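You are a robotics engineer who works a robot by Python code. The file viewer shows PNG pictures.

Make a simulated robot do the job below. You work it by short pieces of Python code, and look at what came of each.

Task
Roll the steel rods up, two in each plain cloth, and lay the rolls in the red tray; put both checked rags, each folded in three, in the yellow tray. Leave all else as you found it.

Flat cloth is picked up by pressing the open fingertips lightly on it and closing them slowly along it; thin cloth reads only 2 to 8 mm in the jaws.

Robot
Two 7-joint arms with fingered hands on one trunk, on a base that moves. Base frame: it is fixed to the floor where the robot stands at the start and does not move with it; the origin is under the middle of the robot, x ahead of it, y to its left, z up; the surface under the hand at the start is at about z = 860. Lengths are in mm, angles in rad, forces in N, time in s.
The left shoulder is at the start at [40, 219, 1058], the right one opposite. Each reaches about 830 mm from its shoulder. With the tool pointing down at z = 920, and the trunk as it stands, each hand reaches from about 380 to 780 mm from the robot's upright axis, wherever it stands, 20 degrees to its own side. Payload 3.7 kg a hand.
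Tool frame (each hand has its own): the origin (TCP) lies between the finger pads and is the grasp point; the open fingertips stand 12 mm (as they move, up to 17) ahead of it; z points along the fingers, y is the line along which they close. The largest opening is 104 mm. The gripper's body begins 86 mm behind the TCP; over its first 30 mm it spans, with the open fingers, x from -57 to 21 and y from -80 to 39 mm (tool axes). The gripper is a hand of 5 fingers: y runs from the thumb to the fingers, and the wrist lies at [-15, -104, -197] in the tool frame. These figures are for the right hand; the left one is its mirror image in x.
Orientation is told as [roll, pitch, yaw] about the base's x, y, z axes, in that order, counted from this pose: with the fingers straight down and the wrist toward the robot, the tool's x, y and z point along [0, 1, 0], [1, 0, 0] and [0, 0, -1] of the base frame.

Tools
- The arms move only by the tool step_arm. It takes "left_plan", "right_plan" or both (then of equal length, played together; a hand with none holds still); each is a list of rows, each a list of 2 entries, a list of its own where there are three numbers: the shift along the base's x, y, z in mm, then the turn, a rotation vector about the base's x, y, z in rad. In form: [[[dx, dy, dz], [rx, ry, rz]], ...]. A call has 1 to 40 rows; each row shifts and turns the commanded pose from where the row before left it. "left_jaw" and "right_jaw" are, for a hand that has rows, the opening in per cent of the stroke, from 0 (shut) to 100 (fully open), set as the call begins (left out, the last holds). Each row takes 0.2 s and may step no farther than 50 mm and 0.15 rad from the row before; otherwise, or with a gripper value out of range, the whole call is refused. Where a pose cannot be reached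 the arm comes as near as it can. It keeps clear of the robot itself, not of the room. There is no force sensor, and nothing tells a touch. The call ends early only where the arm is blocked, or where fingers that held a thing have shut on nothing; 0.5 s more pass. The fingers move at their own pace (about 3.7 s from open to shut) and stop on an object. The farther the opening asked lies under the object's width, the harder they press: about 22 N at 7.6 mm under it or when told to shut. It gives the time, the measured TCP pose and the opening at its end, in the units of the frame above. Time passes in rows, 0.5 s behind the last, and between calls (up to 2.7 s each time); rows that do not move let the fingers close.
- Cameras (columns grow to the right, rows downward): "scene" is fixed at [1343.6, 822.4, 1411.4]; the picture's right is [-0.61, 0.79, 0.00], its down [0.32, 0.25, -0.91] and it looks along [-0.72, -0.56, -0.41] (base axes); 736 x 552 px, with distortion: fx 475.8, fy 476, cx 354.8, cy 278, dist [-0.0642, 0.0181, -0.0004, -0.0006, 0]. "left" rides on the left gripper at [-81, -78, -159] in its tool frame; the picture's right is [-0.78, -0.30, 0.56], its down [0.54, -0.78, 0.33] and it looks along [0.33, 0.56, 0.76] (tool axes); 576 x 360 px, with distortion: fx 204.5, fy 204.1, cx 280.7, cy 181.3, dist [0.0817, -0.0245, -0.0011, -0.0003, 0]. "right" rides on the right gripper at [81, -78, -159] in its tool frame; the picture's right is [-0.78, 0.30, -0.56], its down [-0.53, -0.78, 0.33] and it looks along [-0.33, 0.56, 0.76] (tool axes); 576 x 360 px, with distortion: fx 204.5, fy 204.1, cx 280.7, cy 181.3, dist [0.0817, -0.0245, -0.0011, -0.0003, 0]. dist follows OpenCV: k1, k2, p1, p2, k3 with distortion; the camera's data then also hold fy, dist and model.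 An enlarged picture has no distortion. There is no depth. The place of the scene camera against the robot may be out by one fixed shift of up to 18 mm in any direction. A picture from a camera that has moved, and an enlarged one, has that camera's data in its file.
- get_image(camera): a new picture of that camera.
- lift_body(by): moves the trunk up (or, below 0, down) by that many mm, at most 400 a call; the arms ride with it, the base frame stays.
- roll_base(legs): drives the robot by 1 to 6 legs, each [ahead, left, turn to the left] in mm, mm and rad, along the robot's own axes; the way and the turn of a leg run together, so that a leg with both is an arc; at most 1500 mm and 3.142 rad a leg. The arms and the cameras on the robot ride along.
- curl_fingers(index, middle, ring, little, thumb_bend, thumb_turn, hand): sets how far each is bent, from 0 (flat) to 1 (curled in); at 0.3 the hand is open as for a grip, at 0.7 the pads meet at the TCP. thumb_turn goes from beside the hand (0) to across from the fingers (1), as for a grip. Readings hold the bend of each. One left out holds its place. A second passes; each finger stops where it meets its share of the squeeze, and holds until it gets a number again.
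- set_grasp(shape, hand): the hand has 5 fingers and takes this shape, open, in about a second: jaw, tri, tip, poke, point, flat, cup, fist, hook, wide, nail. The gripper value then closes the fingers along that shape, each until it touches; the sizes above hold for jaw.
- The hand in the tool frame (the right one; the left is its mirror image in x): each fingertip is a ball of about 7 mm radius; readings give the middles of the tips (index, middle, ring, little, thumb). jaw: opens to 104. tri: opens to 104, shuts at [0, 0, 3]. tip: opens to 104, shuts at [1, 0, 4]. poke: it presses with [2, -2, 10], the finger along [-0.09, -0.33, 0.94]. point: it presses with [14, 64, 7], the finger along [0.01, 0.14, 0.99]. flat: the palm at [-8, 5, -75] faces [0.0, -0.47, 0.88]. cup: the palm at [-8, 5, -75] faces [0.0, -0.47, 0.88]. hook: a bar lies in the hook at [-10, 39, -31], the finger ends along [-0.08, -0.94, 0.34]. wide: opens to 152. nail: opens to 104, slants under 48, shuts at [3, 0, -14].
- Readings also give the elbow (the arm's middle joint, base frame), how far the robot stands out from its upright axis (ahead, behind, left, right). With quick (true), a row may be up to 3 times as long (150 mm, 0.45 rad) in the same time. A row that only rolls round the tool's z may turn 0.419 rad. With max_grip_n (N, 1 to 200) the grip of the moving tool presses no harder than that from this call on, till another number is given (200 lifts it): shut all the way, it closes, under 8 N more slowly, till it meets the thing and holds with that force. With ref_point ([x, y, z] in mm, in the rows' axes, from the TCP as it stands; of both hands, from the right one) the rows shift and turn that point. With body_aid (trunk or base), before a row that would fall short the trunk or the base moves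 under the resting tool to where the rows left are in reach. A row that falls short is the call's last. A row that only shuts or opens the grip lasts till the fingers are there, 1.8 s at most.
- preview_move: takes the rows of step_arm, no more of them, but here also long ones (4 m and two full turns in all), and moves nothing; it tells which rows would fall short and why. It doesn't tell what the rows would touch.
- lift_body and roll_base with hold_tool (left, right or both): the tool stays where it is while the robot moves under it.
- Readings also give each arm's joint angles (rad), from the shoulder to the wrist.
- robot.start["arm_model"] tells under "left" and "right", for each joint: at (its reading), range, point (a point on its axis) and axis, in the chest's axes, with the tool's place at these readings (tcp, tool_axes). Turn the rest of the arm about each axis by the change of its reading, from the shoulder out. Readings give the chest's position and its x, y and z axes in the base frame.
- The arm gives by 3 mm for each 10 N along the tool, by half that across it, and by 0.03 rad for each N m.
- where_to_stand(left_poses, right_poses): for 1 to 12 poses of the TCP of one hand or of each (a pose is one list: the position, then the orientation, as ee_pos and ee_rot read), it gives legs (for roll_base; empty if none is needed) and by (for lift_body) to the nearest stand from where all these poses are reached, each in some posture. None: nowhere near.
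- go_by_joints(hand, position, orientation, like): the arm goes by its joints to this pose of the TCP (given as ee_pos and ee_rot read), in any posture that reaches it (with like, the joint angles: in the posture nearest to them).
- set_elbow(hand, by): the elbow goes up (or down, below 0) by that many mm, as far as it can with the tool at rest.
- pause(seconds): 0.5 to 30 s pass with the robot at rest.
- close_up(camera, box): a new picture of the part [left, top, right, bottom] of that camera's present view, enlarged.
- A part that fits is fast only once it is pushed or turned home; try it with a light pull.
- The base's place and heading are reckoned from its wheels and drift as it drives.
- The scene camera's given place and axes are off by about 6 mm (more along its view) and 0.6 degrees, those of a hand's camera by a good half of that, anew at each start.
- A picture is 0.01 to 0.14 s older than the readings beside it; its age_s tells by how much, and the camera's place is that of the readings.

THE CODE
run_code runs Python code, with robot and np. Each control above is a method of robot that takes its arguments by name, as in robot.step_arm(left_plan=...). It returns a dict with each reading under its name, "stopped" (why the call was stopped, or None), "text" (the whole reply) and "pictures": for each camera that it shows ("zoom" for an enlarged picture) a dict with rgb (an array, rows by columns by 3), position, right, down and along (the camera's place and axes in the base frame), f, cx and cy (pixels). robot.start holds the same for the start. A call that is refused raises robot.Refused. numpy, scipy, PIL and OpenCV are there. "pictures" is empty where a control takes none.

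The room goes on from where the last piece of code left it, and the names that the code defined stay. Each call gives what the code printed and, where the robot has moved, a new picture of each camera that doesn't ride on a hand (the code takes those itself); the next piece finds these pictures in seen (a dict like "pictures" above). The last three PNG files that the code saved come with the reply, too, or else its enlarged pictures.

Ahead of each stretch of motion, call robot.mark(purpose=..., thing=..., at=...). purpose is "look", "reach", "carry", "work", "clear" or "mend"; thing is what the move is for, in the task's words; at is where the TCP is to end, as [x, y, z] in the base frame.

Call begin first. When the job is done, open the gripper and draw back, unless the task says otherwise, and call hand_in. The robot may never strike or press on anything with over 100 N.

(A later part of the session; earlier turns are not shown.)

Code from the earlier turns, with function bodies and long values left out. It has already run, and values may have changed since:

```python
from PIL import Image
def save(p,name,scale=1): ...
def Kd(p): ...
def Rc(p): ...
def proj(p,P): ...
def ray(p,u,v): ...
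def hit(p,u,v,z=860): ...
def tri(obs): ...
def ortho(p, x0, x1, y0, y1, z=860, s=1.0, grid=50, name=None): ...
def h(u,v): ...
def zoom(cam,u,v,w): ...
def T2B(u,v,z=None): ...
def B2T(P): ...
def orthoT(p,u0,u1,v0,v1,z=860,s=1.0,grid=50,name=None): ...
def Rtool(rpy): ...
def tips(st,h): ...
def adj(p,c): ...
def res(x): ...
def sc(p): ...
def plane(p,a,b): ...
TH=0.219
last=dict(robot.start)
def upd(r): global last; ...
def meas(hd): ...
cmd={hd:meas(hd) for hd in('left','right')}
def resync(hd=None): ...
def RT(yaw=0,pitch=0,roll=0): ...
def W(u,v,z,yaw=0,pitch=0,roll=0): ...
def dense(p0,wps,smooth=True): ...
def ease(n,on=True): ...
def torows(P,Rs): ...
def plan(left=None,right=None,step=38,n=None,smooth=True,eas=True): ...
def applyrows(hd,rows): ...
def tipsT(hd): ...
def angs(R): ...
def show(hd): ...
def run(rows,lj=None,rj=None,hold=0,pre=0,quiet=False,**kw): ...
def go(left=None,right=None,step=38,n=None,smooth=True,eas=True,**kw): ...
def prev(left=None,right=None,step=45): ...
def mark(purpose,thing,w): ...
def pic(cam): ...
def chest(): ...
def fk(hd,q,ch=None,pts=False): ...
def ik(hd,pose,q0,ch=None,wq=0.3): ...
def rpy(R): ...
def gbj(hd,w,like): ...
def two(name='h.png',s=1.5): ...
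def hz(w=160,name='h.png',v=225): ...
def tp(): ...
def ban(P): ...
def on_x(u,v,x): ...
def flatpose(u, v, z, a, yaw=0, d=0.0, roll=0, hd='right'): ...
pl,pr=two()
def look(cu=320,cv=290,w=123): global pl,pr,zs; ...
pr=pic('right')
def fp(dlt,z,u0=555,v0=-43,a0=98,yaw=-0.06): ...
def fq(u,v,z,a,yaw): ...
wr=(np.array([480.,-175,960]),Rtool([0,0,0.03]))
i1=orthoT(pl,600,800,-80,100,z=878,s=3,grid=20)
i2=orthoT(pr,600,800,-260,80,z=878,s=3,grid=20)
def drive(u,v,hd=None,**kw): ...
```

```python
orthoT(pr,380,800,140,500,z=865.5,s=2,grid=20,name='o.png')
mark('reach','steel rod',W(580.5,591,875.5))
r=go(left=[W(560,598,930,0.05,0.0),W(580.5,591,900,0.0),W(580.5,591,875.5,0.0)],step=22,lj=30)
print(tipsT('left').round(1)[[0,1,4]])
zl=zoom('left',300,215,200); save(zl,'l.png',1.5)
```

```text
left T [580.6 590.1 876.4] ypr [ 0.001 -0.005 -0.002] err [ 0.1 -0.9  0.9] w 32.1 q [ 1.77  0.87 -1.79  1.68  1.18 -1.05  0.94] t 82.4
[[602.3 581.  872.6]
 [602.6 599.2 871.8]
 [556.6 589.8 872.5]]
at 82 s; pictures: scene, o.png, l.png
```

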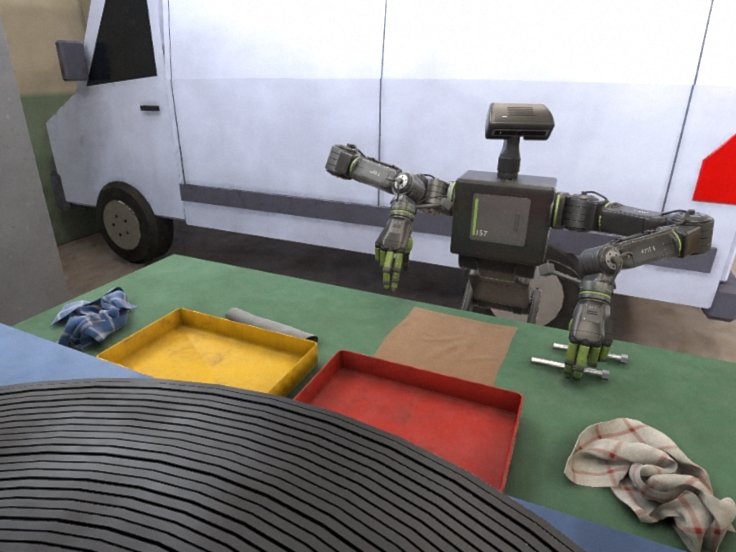

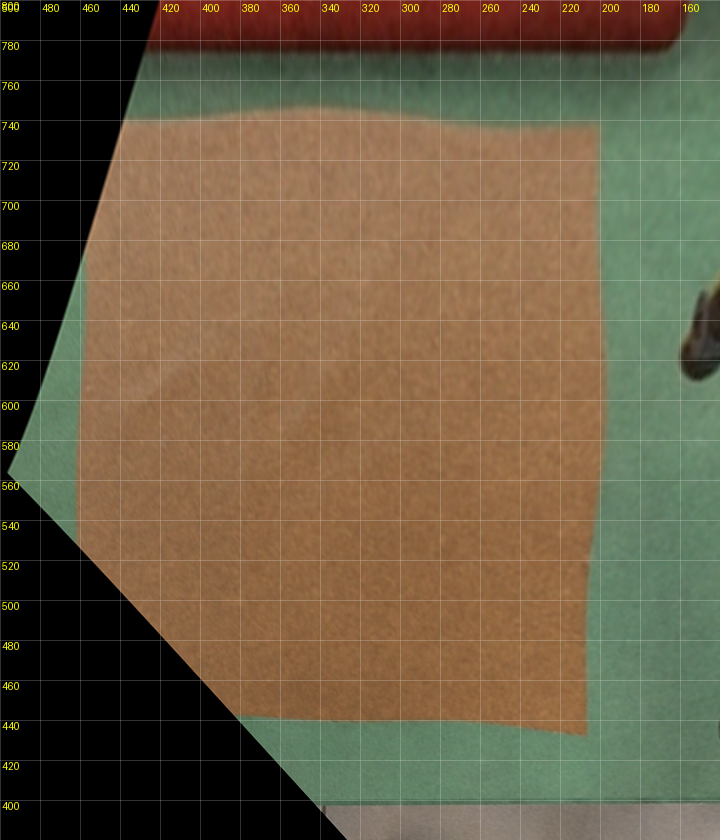

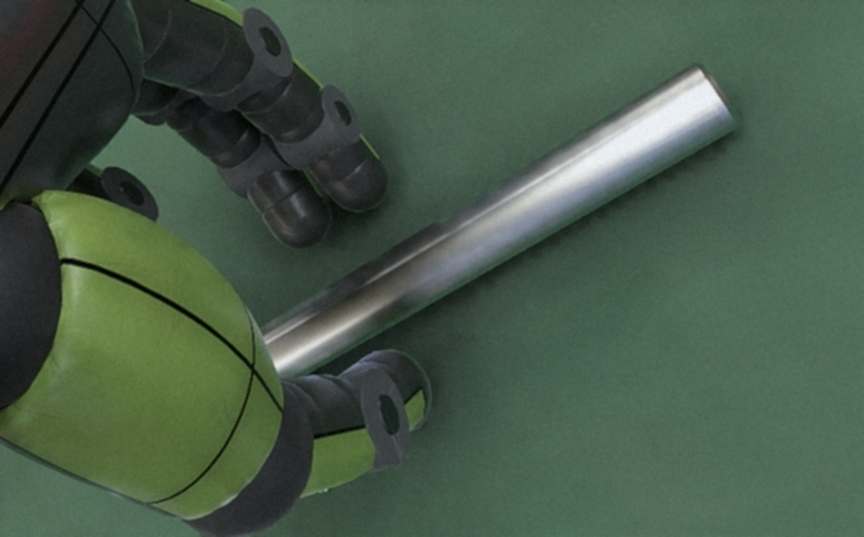

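```python
r=go(left=[cmd['left']],n=1,lj=0,max_grip_n=14,hold=1)
mark('carry','steel rod',W(526,349,877.5))
r=go(left=[W(580.5,591,893)],n=2)
assert last['left_grip_width']>5 and not r['stopped']
r=go(left=[W(576,565,912),W(531,380,912),W(526,349,892),W(526,349,877.5)],step=30)
assert last['left_grip_width']>5 and not r['stopped']
mark('clear','steel rod',W(526,352,900))
r=go(left=[cmd['left']],n=1,lj=28)
mark('reach','steel rod',W(498.5,630,875.5))
r=go(left=[W(526,350,900),W(522,392,920),W(501,603,918),W(498.5,630,900),W(498.5,630,875.5)],step=32)
zl=zoom('left',300,215,200); save(zl,'l.png',1.5); pr=pic('right'); orthoT(pr,400,600,180,480,z=872,s=3,grid=20,name='o.png')
```

```text
left T [580.5 589.9 876.4] ypr [ 0.001 -0.004 -0.002] err [ 0.  -1.1  0.9] w 8.1 q [ 1.77  0.87 -1.79  1.68  1.18 -1.05  0.94] t 84.5
left T [580.5 590.8 893.2] ypr [ 0.001 -0.004 -0.002] err [ 0.  -0.2  0.2] w 7.7 q [ 1.79  0.87 -1.77  1.68  1.21 -1.08  0.91] t 85.9
left T [526.5 349.1 878.1] ypr [0.003 0.004 0.002] err [0.5 0.1 0.6] w 7.3 q [ 1.78  0.31 -1.76  1.71  1.1  -1.33  1.49] t 88.9
left T [526.8 348.9 878.1] ypr [0.003 0.004 0.002] err [ 0.8 -0.1  0.6] w 29.5 q [ 1.78  0.31 -1.76  1.71  1.1  -1.33  1.49] t 90.4
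left T [498.9 629.6 876. ] ypr [0.001 0.    0.002] err [ 0.4 -0.4  0.5] w 29.5 q [ 1.81  1.14 -1.81  2.    1.13 -1.1   0.97] t 93.7
at 94 s; pictures: scene, l.png, o.png
```

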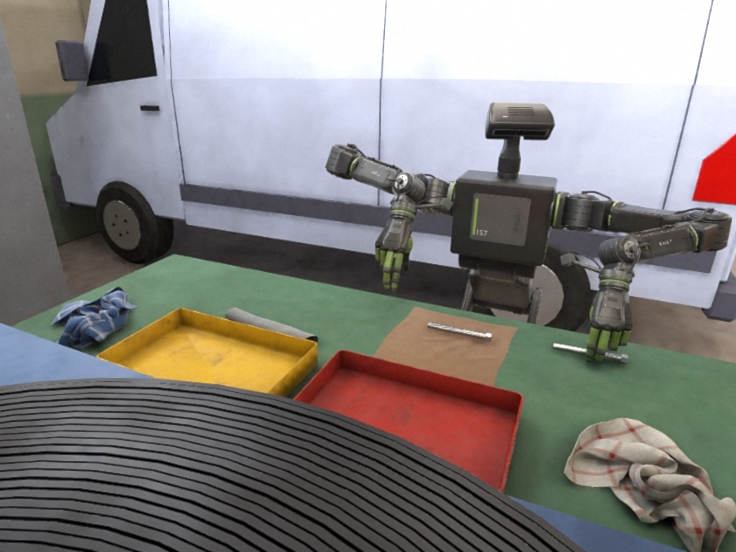

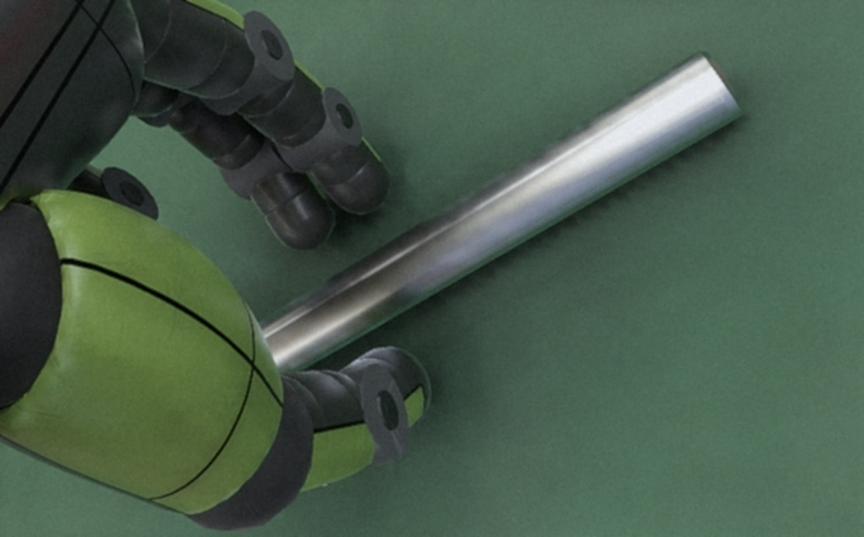

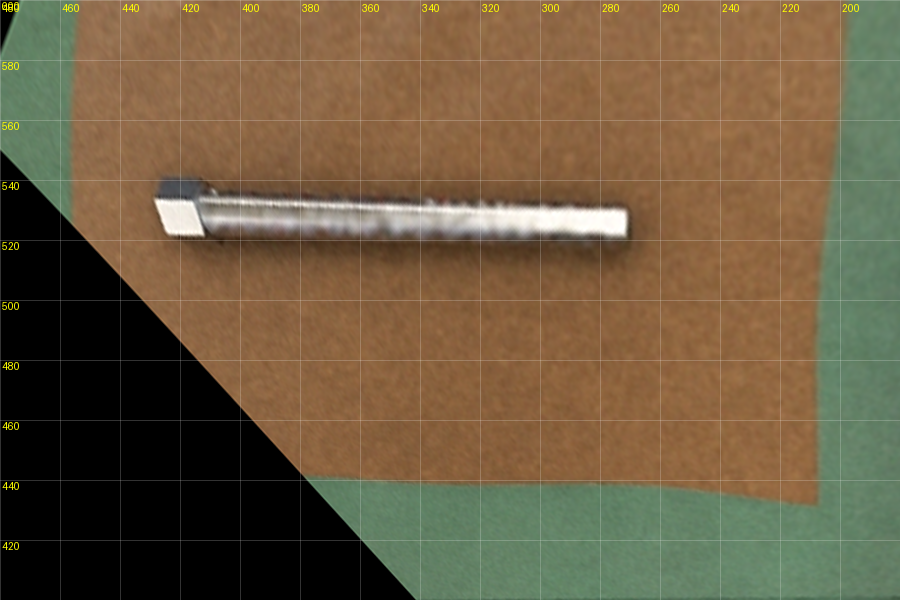

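```python
r=go(left=[cmd['left']],n=1,lj=0,max_grip_n=14,hold=1)
mark('carry','steel rod',W(493,332,877.5))
r=go(left=[W(498.5,630,893)],n=2)
assert last['left_grip_width']>5 and not r['stopped']
r=go(left=[W(498,603,912),W(493,362,912),W(493,332,892),W(493,332,877.5)],right=[W(476,120,945,0.03)],step=30,rj=44)
assert last['left_grip_width']>5 and not r['stopped']
mark('clear','steel rod',W(490,335,900))
r=go(left=[W(490,332,877.5)],n=2,lj=21)
mark('reach','plain cloth',W(473,440,873))
r=go(left=[W(490,333,900),W(485,360,912),W(475,428,908,-0.03),W(473,440,888,-0.03,-0.015)],right=[W(473,150,935,0.03),W(470,215,910,0.03),W(470,228,888,0.03,-0.015)],step=22,lj=44)
tp(); pl,pr=two()
i1=orthoT(pl,400,600,330,500,z=866,s=3.5,grid=20); i2=orthoT(pr,400,600,160,330,z=866,s=3.5,grid=20)
Image.fromarray(np.hstack([np.array(i1),np.array(i2)])).save('o.png')
```

```text
left T [499.  629.5 876.1] ypr [0.001 0.    0.002] err [ 0.5 -0.5  0.6] w 6.2 q [ 1.81  1.14 -1.81  2.    1.13 -1.1   0.97] t 95.6
left T [498.7 630.1 893. ] ypr [0.001 0.    0.003] err [0.2 0.1 0. ] w 5.9 q [ 1.84  1.15 -1.78  2.    1.17 -1.14  0.94] t 96.5
left T [493.  330.2 879.9] ypr [ 0.004 -0.004  0.004] err [ 0.  -1.8  2.4] w 5.7 q [ 1.79  0.27 -1.76  1.8   1.09 -1.39  1.61] t 99.3
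right T [475.6 118.3 945.2] ypr [0.032 0.    0.   ] err [-0.4 -1.7  0.2] w 45.1 q [ 2.18  1.03 -1.99  2.1   1.31 -1.18  1.11] t 99.3
left T [490.3 330.1 879.5] ypr [ 0.004 -0.004  0.002] err [ 0.3 -1.9  2. ] w 22.2 q [ 1.79  0.27 -1.76  1.81  1.09 -1.39  1.61] t 100.2
left T [473.2 438.9 888.9] ypr [-0.03  -0.014  0.004] err [ 0.2 -1.1  0.9] w 47.1 q [ 1.82  0.64 -1.76  2.08  1.06 -1.34  1.49] t 102.3
right T [469.8 226.8 887.8] ypr [ 0.032 -0.012 -0.002] err [-0.2 -1.2 -0.2] w 45.1 q [ 2.02  0.7  -2.    2.14  1.11 -1.2   1.54] t 102.3
left [[503.3, 429.1, 885.9], [503.4, 446.6, 885.7], [443.1, 439.2, 885.4]] [0.52, 0.53, 0.95, 0.96, 0.52, 1.0]
right [[499.3, 236.2, 884.2], [500.0, 219.2, 884.2], [438.8, 225.8, 884.8]] [0.52, 0.52, 0.95, 0.96, 0.53, 1.0]
at 102 s; pictures: scene, h.png, o.png
```

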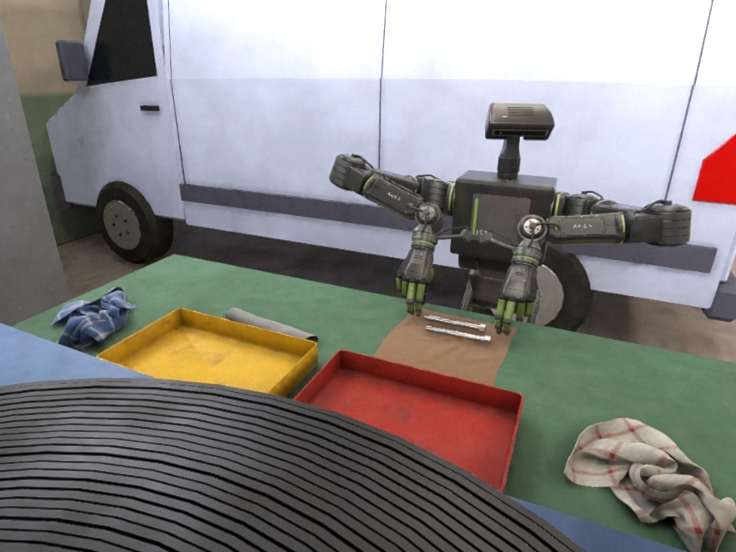

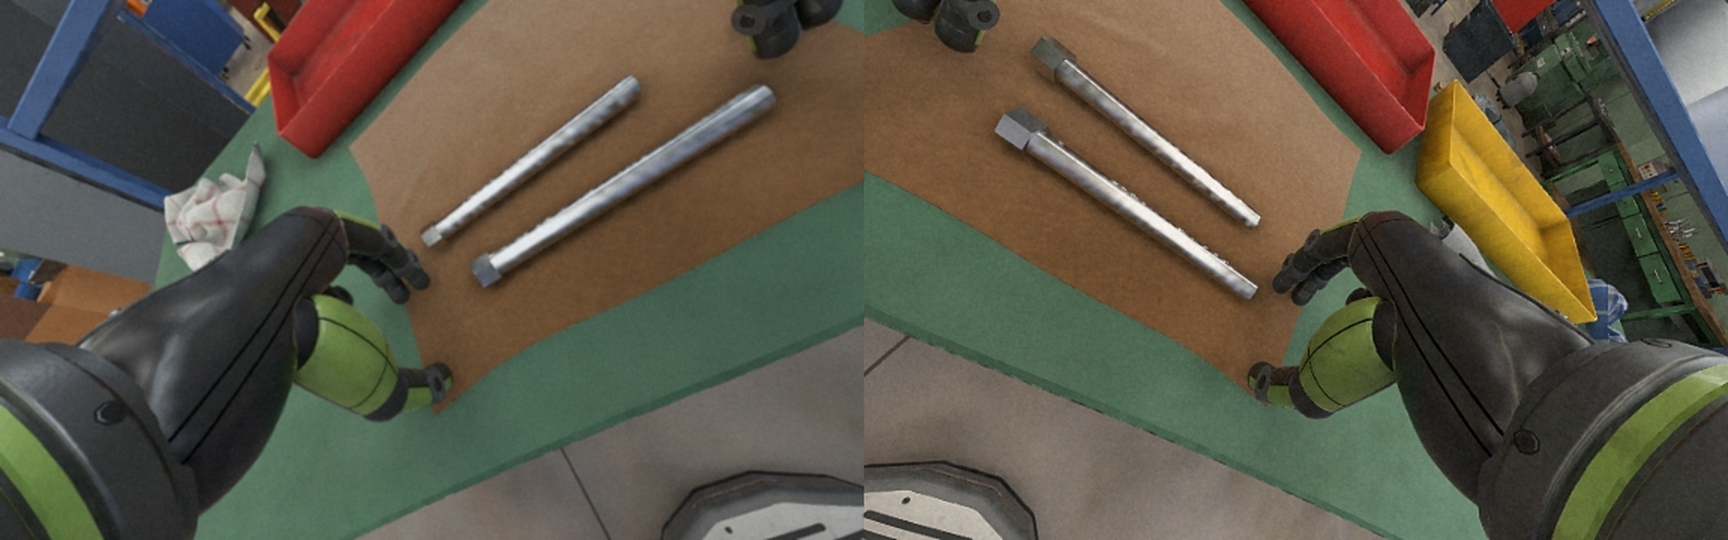

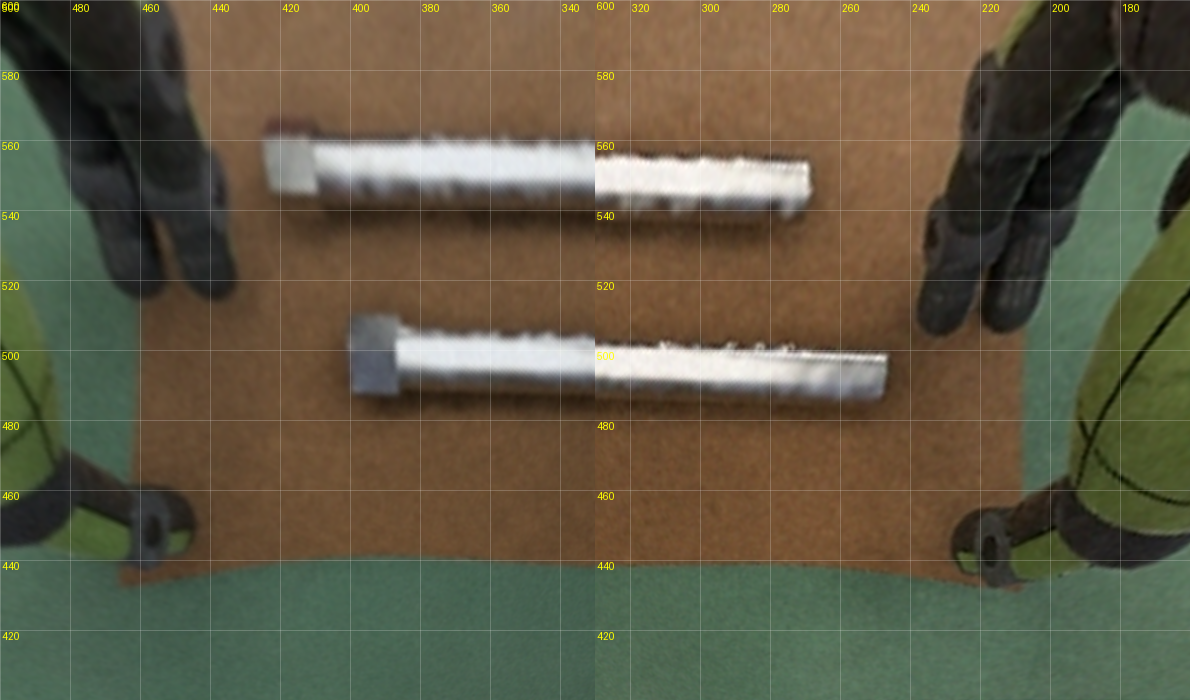

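```python
r=go(right=[W(470,229,873,0.03,-0.015)],left=[W(472,441,873,-0.03,-0.015)],n=3)
r=go(right=[W(483,229,873,0.03,-0.015)],left=[W(485,441,873,-0.03,-0.015)],n=6,eas=False,lj=0,rj=0,max_grip_n=10,hold=4)
tp(); hz(); zs=zoom('scene',460,325,150); save(zs,'s.png')
```

```text
left T [471.5 440.4 875.6] ypr [-0.03  -0.014  0.004] err [-0.5 -0.6  2.6] w 47.1 q [ 1.79  0.64 -1.78  2.09  1.02 -1.34  1.51] t 103.4
right T [469.8 228.  875.3] ypr [ 0.034 -0.014 -0.   ] err [-0.2 -1.   2.3] w 45.3 q [ 1.99  0.69 -2.    2.14  1.07 -1.19  1.57] t 103.4
left T [485.1 440.2 876.6] ypr [-0.03  -0.016  0.002] err [ 0.1 -0.8  3.6] w 0.0 q [ 1.8   0.63 -1.79  2.04  1.03 -1.3   1.48] t 105.9
right T [482.4 228.9 876.3] ypr [ 0.032 -0.014  0.   ] err [-0.6 -0.1  3.3] w 0.0 q [ 1.99  0.67 -2.02  2.09  1.08 -1.16  1.54] t 105.9
left [[487.4, 431.0, 872.7], [488.2, 448.9, 872.0], [473.3, 441.0, 871.8]] [0.7, 0.71, 0.96, 0.97, 0.7, 1.0]
right [[484.1, 236.9, 872.9], [486.4, 221.1, 871.7], [474.1, 228.9, 872.8]] [0.7, 0.71, 0.98, 0.99, 0.7, 1.0]
at 106 s; pictures: scene, h.png, s.png
```

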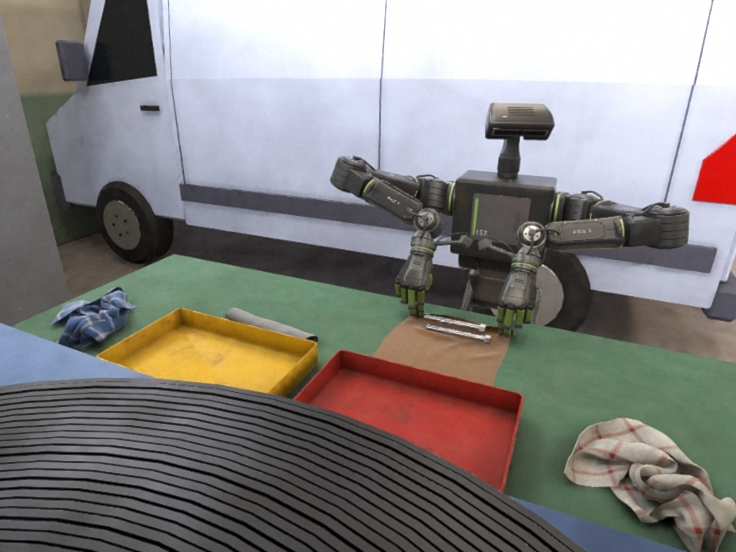

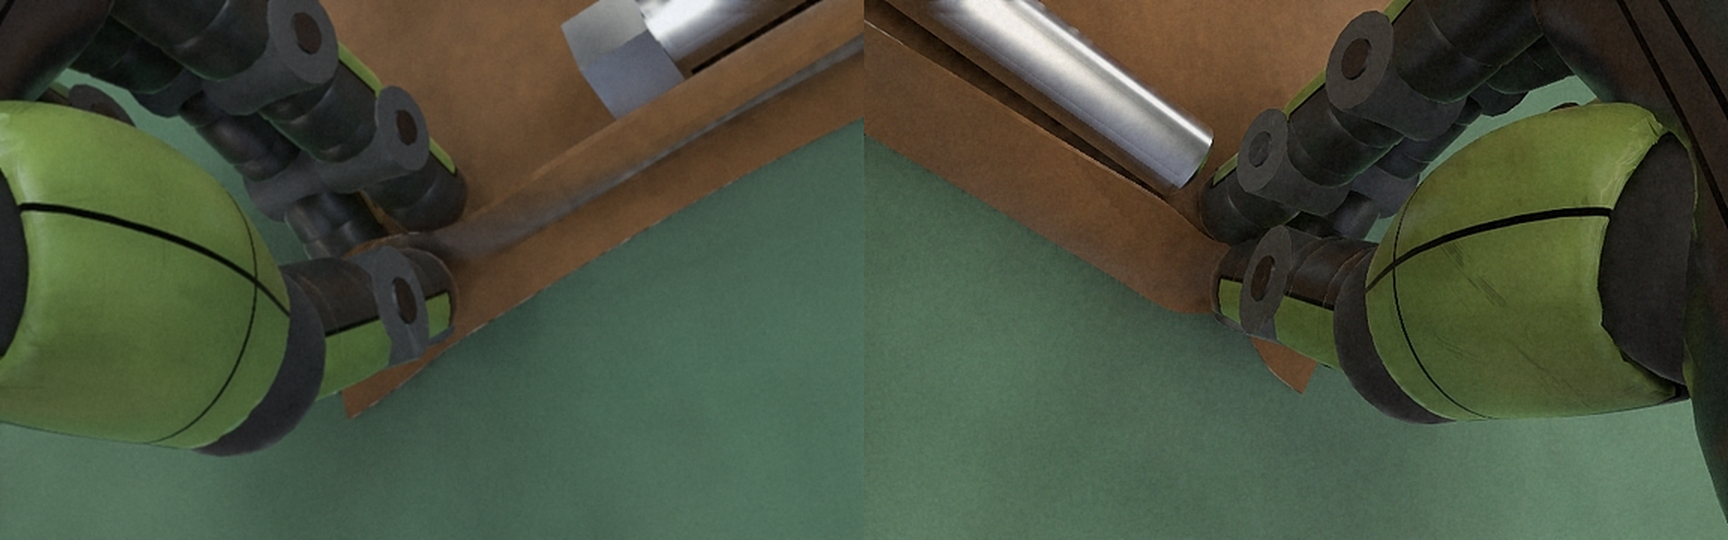

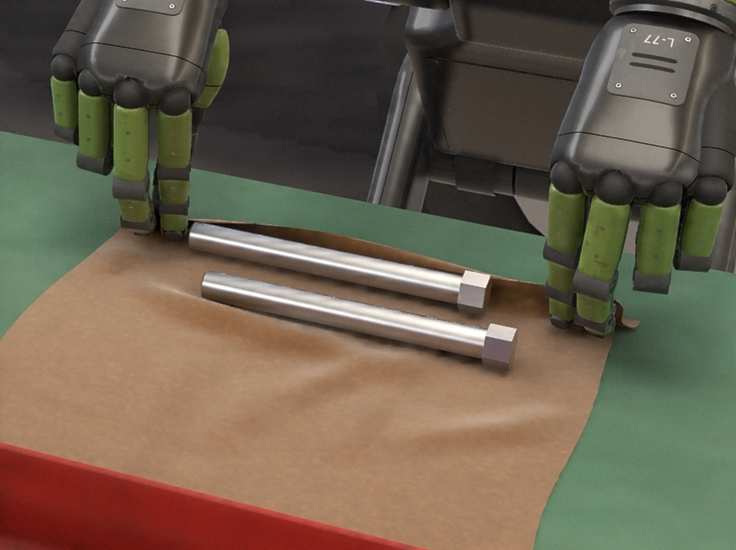

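```python
mark('work','plain cloth',W(565,229,885))
r=go(right=[W(488,230,890,0.03,0.03)],left=[W(490,440,890,-0.03,0.03)],n=3)
tp(); hz(); zs=zoom('scene',460,325,150); save(zs,'s.png')
```

```text
left T [490.1 439.3 890.6] ypr [-0.03   0.028  0.003] err [ 0.1 -0.7  0.6] w 0.0 q [ 1.83  0.62 -1.76  1.98  1.13 -1.31  1.41] t 107.5
right T [487.4 229.  890.2] ypr [ 0.029  0.028 -0.   ] err [-0.6 -1.   0.2] w 0.0 q [ 2.01  0.67 -1.99  2.04  1.19 -1.17  1.46] t 107.5
left [[490.1, 431.0, 886.3], [492.9, 446.0, 885.5], [480.8, 438.3, 886.0]] [0.71, 0.71, 1.0, 1.0, 0.7, 1.0]
right [[487.4, 238.2, 886.7], [487.4, 220.3, 886.9], [481.1, 228.7, 886.6]] [0.7, 0.72, 1.0, 1.0, 0.7, 1.0]
at 108 s; pictures: scene, h.png, s.png
```

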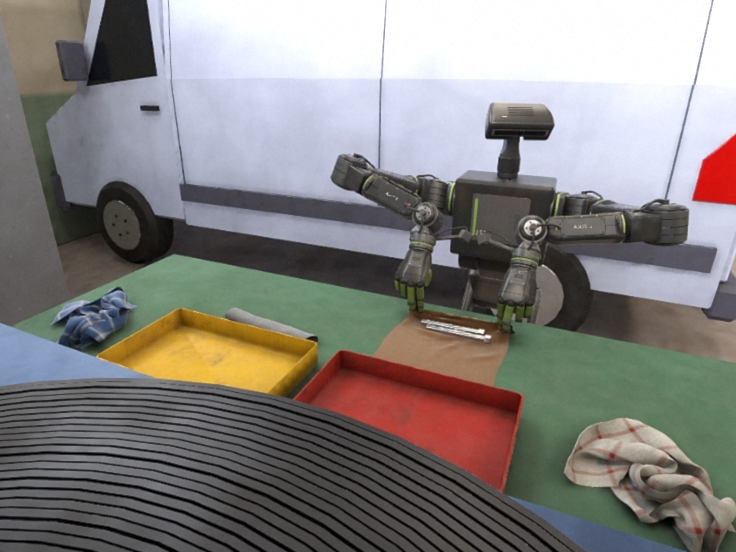

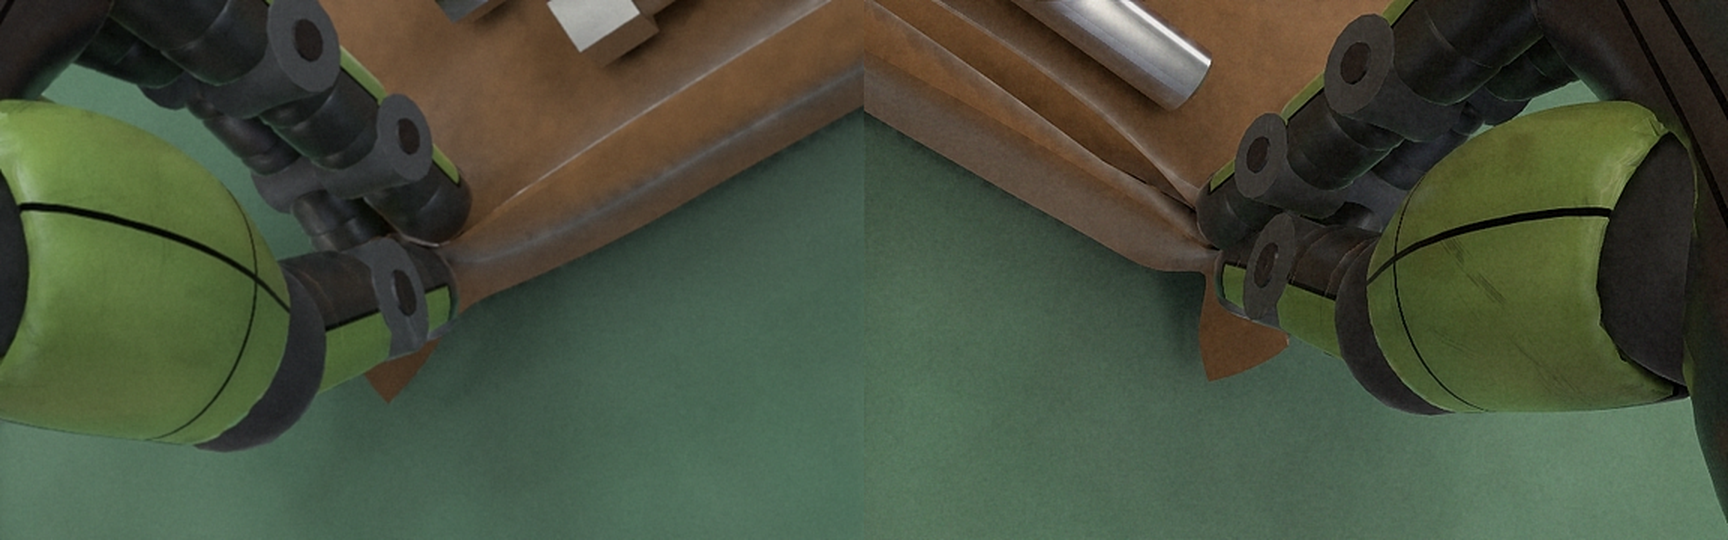

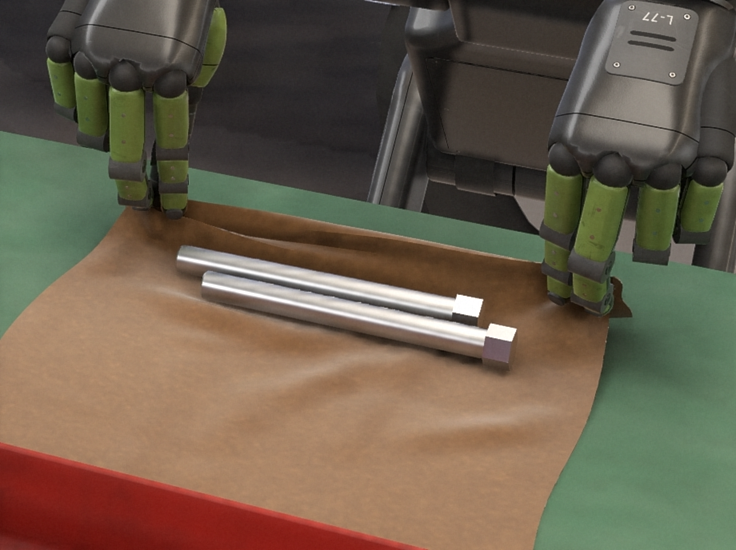

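```python
r=go(right=[W(508,230,905,0.03,0.15),W(540,229,908,0.03,0.35),W(558,229,901,0.02,0.42)],left=[W(510,440,905,-0.03,0.15),W(542,441,908,-0.03,0.35),W(561,441,901,-0.03,0.42)],step=13)
tp(); pl,pr=two(); zs=zoom('scene',450,330,150); save(zs,'s.png')
def both(u0,u1,vm,hw=170,z=876,s=3):
    i1=orthoT(pl,u0,u1,vm,vm+hw,z=z,s=s,grid=20); i2=orthoT(pr,u0,u1,vm-hw,vm,z=z,s=s,grid=20)
    Image.fromarray(np.hstack([np.array(i1),np.array(i2)])).save('o.png')
both(480,780,334)
```

```text
left T [561.  441.1 901.1] ypr [-0.025  0.416  0.005] err [0.  0.1 0.1] w 0.0 q [ 1.78  0.37 -1.7   1.24  1.6  -1.43  0.83] t 110.0
right T [557.9 228.6 900.3] ypr [0.016 0.42  0.   ] err [-0.1 -0.4 -0.7] w 0.0 q [ 1.9   0.43 -1.9   1.31  1.74 -1.32  0.84] t 110.0
left [[559.4, 432.8, 897.0], [561.7, 447.8, 895.4], [550.7, 440.0, 900.3]] [0.71, 0.71, 1.0, 1.0, 0.7, 1.0]
right [[556.7, 237.7, 896.9], [556.6, 219.8, 897.3], [551.9, 228.8, 898.2]] [0.7, 0.72, 1.0, 1.0, 0.7, 1.0]
at 110 s; pictures: scene, h.png, s.png, o.png
```

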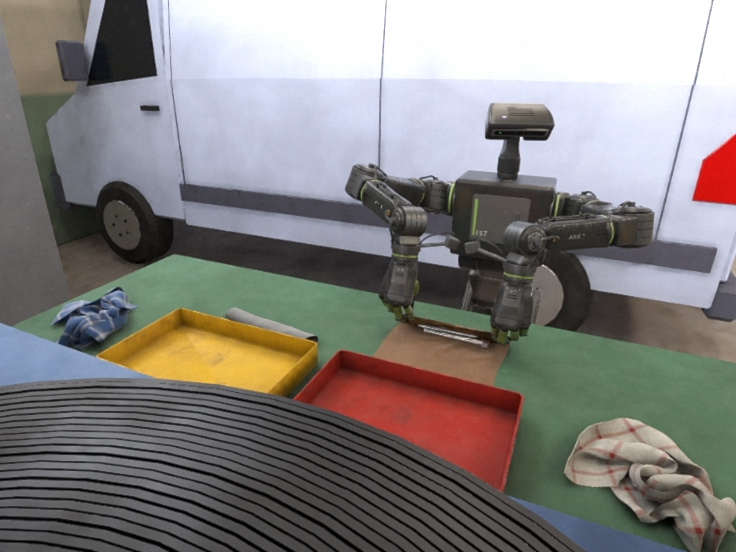

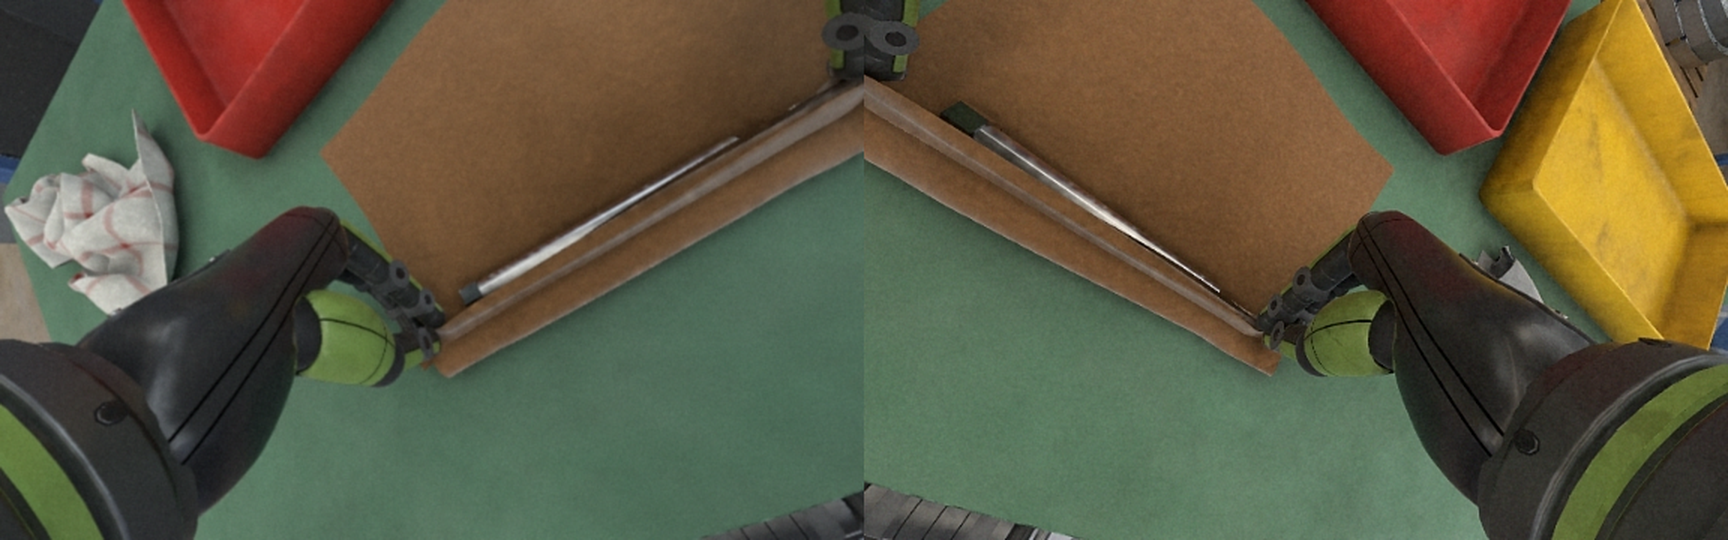

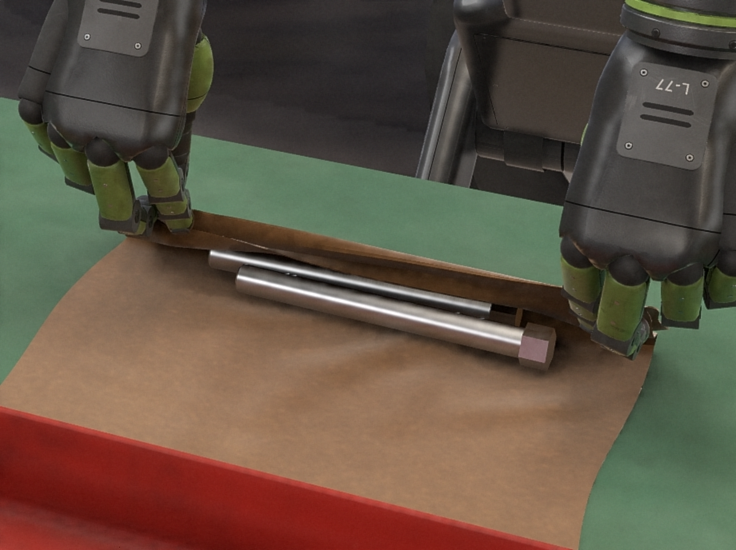

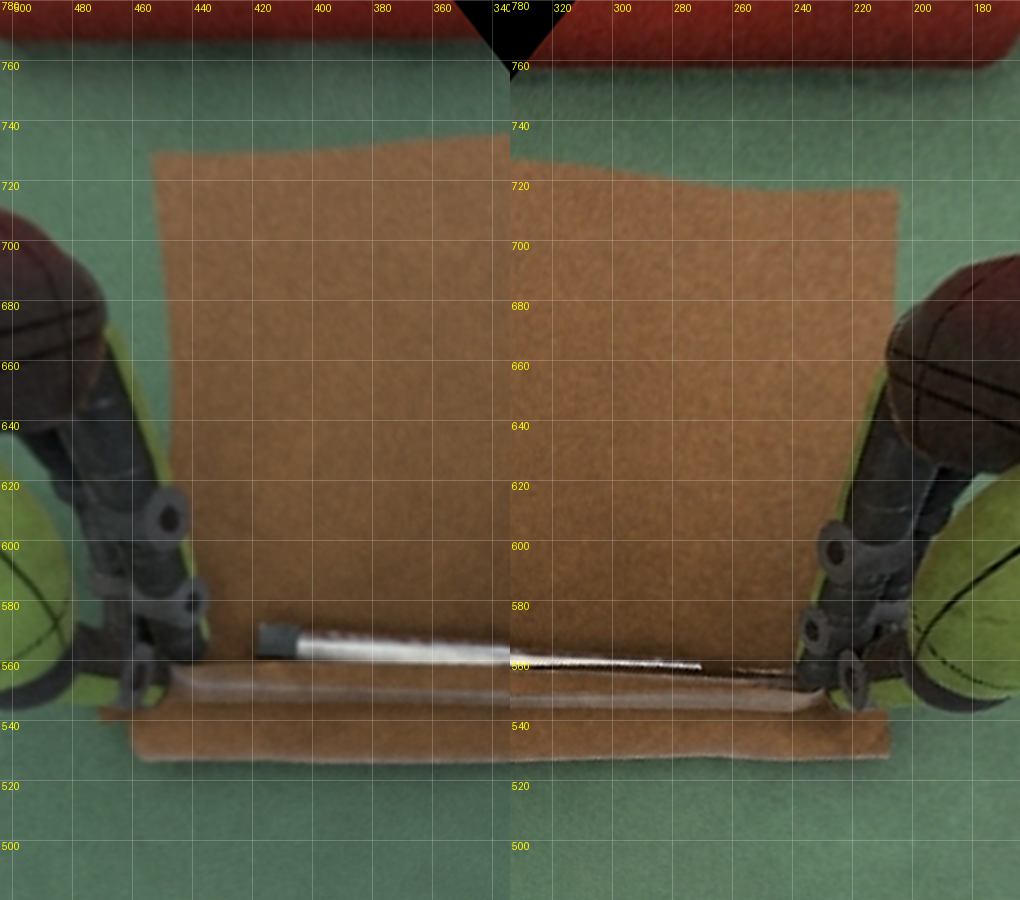

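```python
r=go(right=[W(570,229,894,0.01,0.44),W(578,228,885,0.0,0.45)],left=[W(576,441,894,-0.03,0.44),W(585,440,885,-0.04,0.45)],step=10)
zs0=zoom('scene',450,330,150); save(zs0,'s0.png')
mark('clear','plain cloth',W(575,215,936))
r=go(right=[W(586,228,888,0.0,0.42)],left=[W(593,440,888,-0.04,0.42)],n=4,eas=False,lj=26,rj=26)
r=go(right=[W(590,223,905,0.0,0.35),W(570,222,936,0.0,0.15)],left=[W(597,448,905,-0.04,0.35),W(585,490,945,-0.04,0.15),W(570,535,965,-0.04,0.05)],step=24)
pl,pr=two(); zs=zoom('scene',450,330,150); save(zs,'s.png')
orthoT(pr,480,780,170,500,z=878,s=3,grid=20,name='o.png')
```

```text
left T [585.2 439.2 885.7] ypr [-0.043  0.452 -0.002] err [ 0.2 -0.8  0.7] w 0.0 q [ 1.73  0.28 -1.69  1.04  1.62 -1.43  0.7 ] t 111.3
right T [578.  227.6 884.4] ypr [-0.001  0.449  0.002] err [ 0.  -0.4 -0.6] w 0.0 q [ 1.84  0.38 -1.89  1.16  1.75 -1.33  0.77] t 111.3
left T [593.6 440.3 888.3] ypr [-0.038  0.421  0.004] err [0.6 0.3 0.3] w 27.5 q [ 1.73  0.28 -1.69  1.03  1.6  -1.41  0.7 ] t 112.5
right T [586.4 226.6 888.2] ypr [-0.003  0.419  0.002] err [ 0.4 -1.4  0.2] w 26.8 q [ 1.84  0.37 -1.89  1.15  1.73 -1.31  0.76] t 112.5
left T [570.4 535.3 965.3] ypr [-0.038  0.054  0.002] err [0.4 0.3 0.3] w 27.5 q [ 1.91  0.73 -1.7   1.62  1.37 -1.26  0.88] t 114.2
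right T [570.  221.7 935.8] ypr [-0.003  0.15   0.003] err [-0.  -0.3 -0.2] w 26.8 q [ 2.01  0.53 -1.93  1.54  1.52 -1.18  1.04] t 114.2
at 114 s; pictures: scene, h.png, s.png, o.png
```

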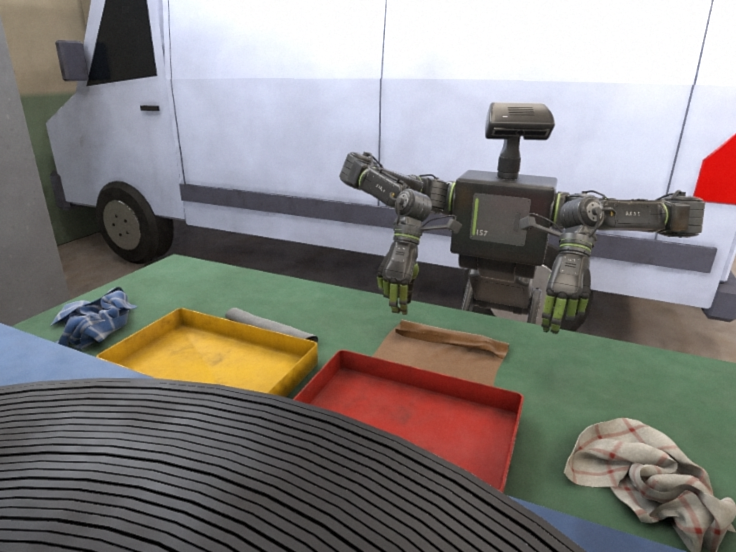

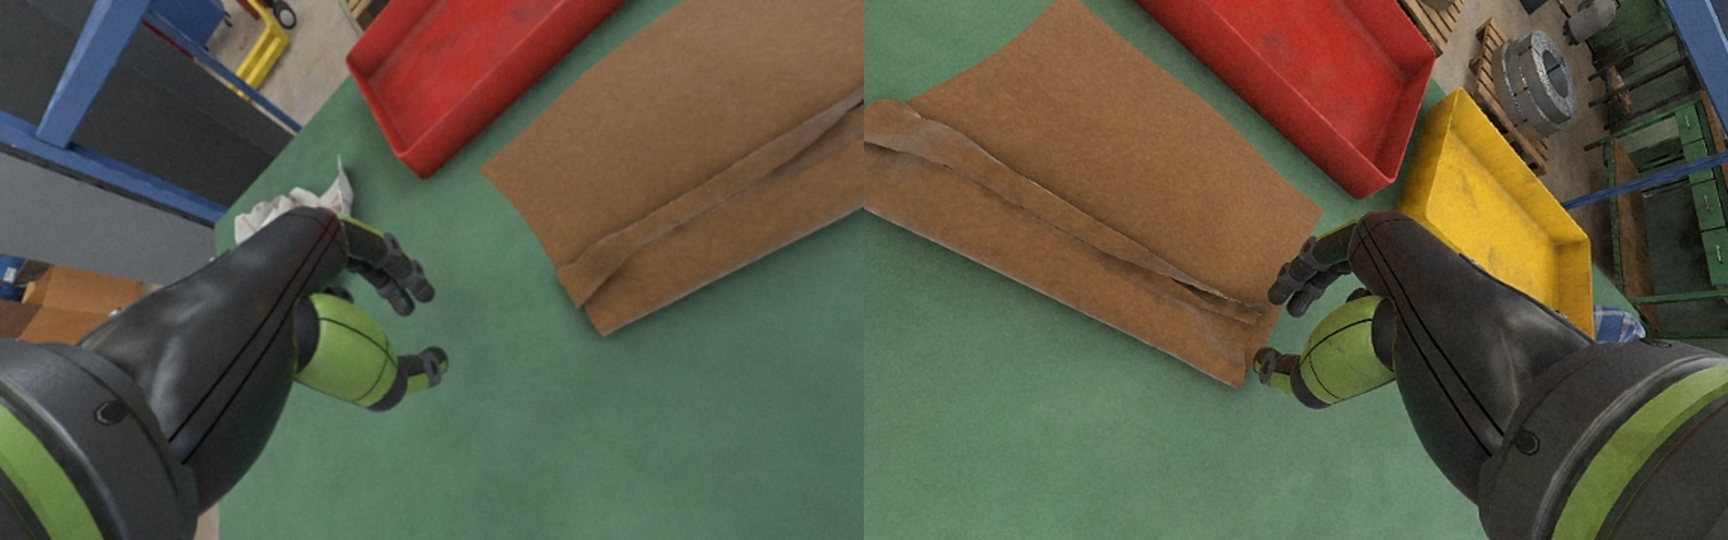

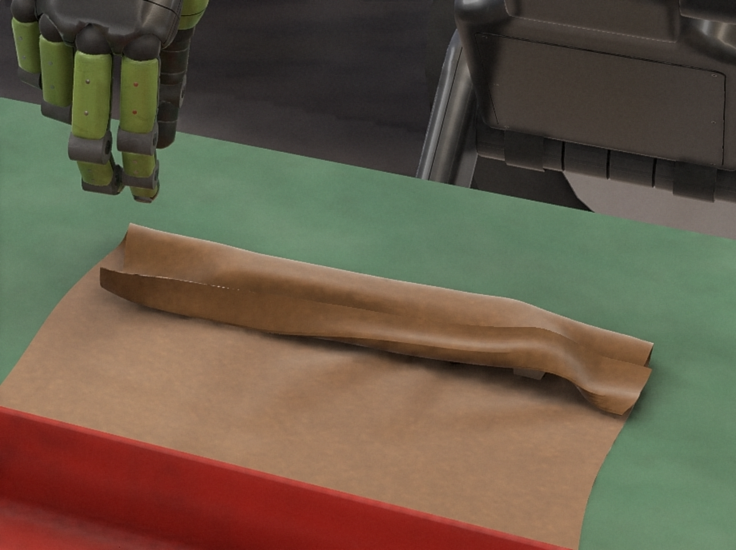

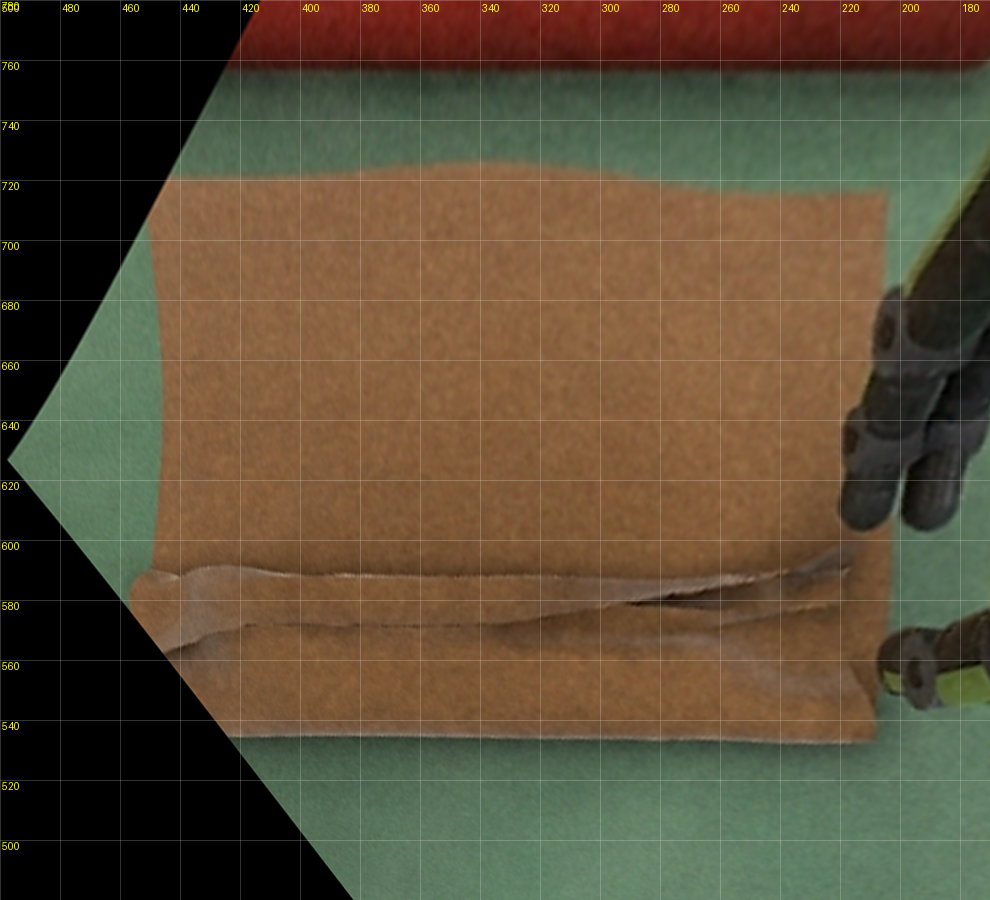

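```python
DD=-0.035; RL=0.035
mark('reach','plain cloth',fq(554,345,877,98,0.0))
r=upd(robot.curl_fingers(index=0.02,middle=0.0,ring=0.0,little=0.02,thumb_bend=0.0,thumb_turn=0.0,hand='right'))
print(ban(np.array(last['right_fingertips'])),last['right_bend'])
r=go(right=[W(530,268,908,0.0,-0.15),fq(555,338,922,98,0.0),fq(554,345,898,98,0.0)],step=32)
print(ban(np.array(last['right_fingertips'])),last['right_bend']); print(tipsT('right').round(1))
look(450,330,170)
```

```text
[[ 72.5   7.2  50.6]
 [ 74.  -11.4  53.7]
 [  5.7 -26.6  31.7]
 [  0.6 -37.7  27.5]
 [-29.8  13.8  97.4]] [0.4, 0.4, 0.88, 0.89, 0.37, 0.91]
STOPPED stopped in row 8 (right hand): the arm was blocked; the commanded pose is now the measured one
clock: 117.5
left_ee_pos: [440.2, 649.3, 964.2]
left_ee_rot: [0.002, 0.056, 0.183]
left_grip_width: 27.5
left_shape: tri
left_bend: [0.59, 0.6, 0.95, 0.96, 0.59, 1.0]
left_fingertips: [[-9.5, 20.9, 4.0], [9.4, 20.2, 4.2], [24.6, -7.0, -55.3], [36.1, -7.9, -62.1], [-0.3, -21.4, 2.2]]
left_joint angles: [1.904, 0.731, -1.696, 1.616, 1.372, -1.265, 0.881]
left_elbow: [99.8, 804.0, 1139.1]
right_ee_pos: [402.5, 448.9, 885.1]
right_ee_rot: [0.075, -0.389, 0.225]
right_grip_width: 151.1
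right_shape: fingers
right_bend: [0.13, 0.14, 0.76, 0.77, 0.0, 0.84]
right_fingertips: [[9.9, 82.2, -11.1], [-11.3, 85.3, -3.6], [-26.8, 8.7, -25.3], [-41.4, 4.4, -33.7], [29.4, -81.9, -13.9]]
right_joint angles: [1.918, 0.29, -2.026, 2.112, 0.639, -1.405, 2.096]
right_elbow: [318.0, 127.0, 1157.0]
right joints allow a turn about the tool's z of: [1.222, -4.189]
trunk travel left (down, up): [-297.0, 175.0]
robot x, y, heading: [-73.6, 337.1, 0.231]
stands out: [640.0, 400.0, 490.0, 360.0]
chest position: [-71.5, 338.2, 1059.0]
chest axes: [[0.9731, 0.2302, -0.0025], [-0.2302, 0.9731, -0.002], [0.002, 0.0025, 1.0]]
stopped in row 8 (right hand): the arm was blocked; the commanded pose is now the measured one
right T [490.4 350.7 885.1] ypr [ 0.006 -0.389  0.075] err [ 5.7 -5.  44.7] w 151.1 q [ 1.92  0.29 -2.03  2.11  0.64 -1.4   2.1 ] t 117.5
[[ 98.2   9.9  20. ]
 [104.5 -11.3  25.2]
 [ 26.7 -26.8  42.1]
 [ 18.9 -41.4  36.7]
 [-47.9  29.4  94.8]] [0.13, 0.14, 0.76, 0.77, 0.0, 0.84]
[[561.9 360.2 927.2]
 [568.4 339.7 920. ]
 [489.8 322.1 909.9]
 [483.2 306.9 915. ]
 [408.4 378.5 868.9]]
at 118 s; pictures: scene, h.png, s.png
```

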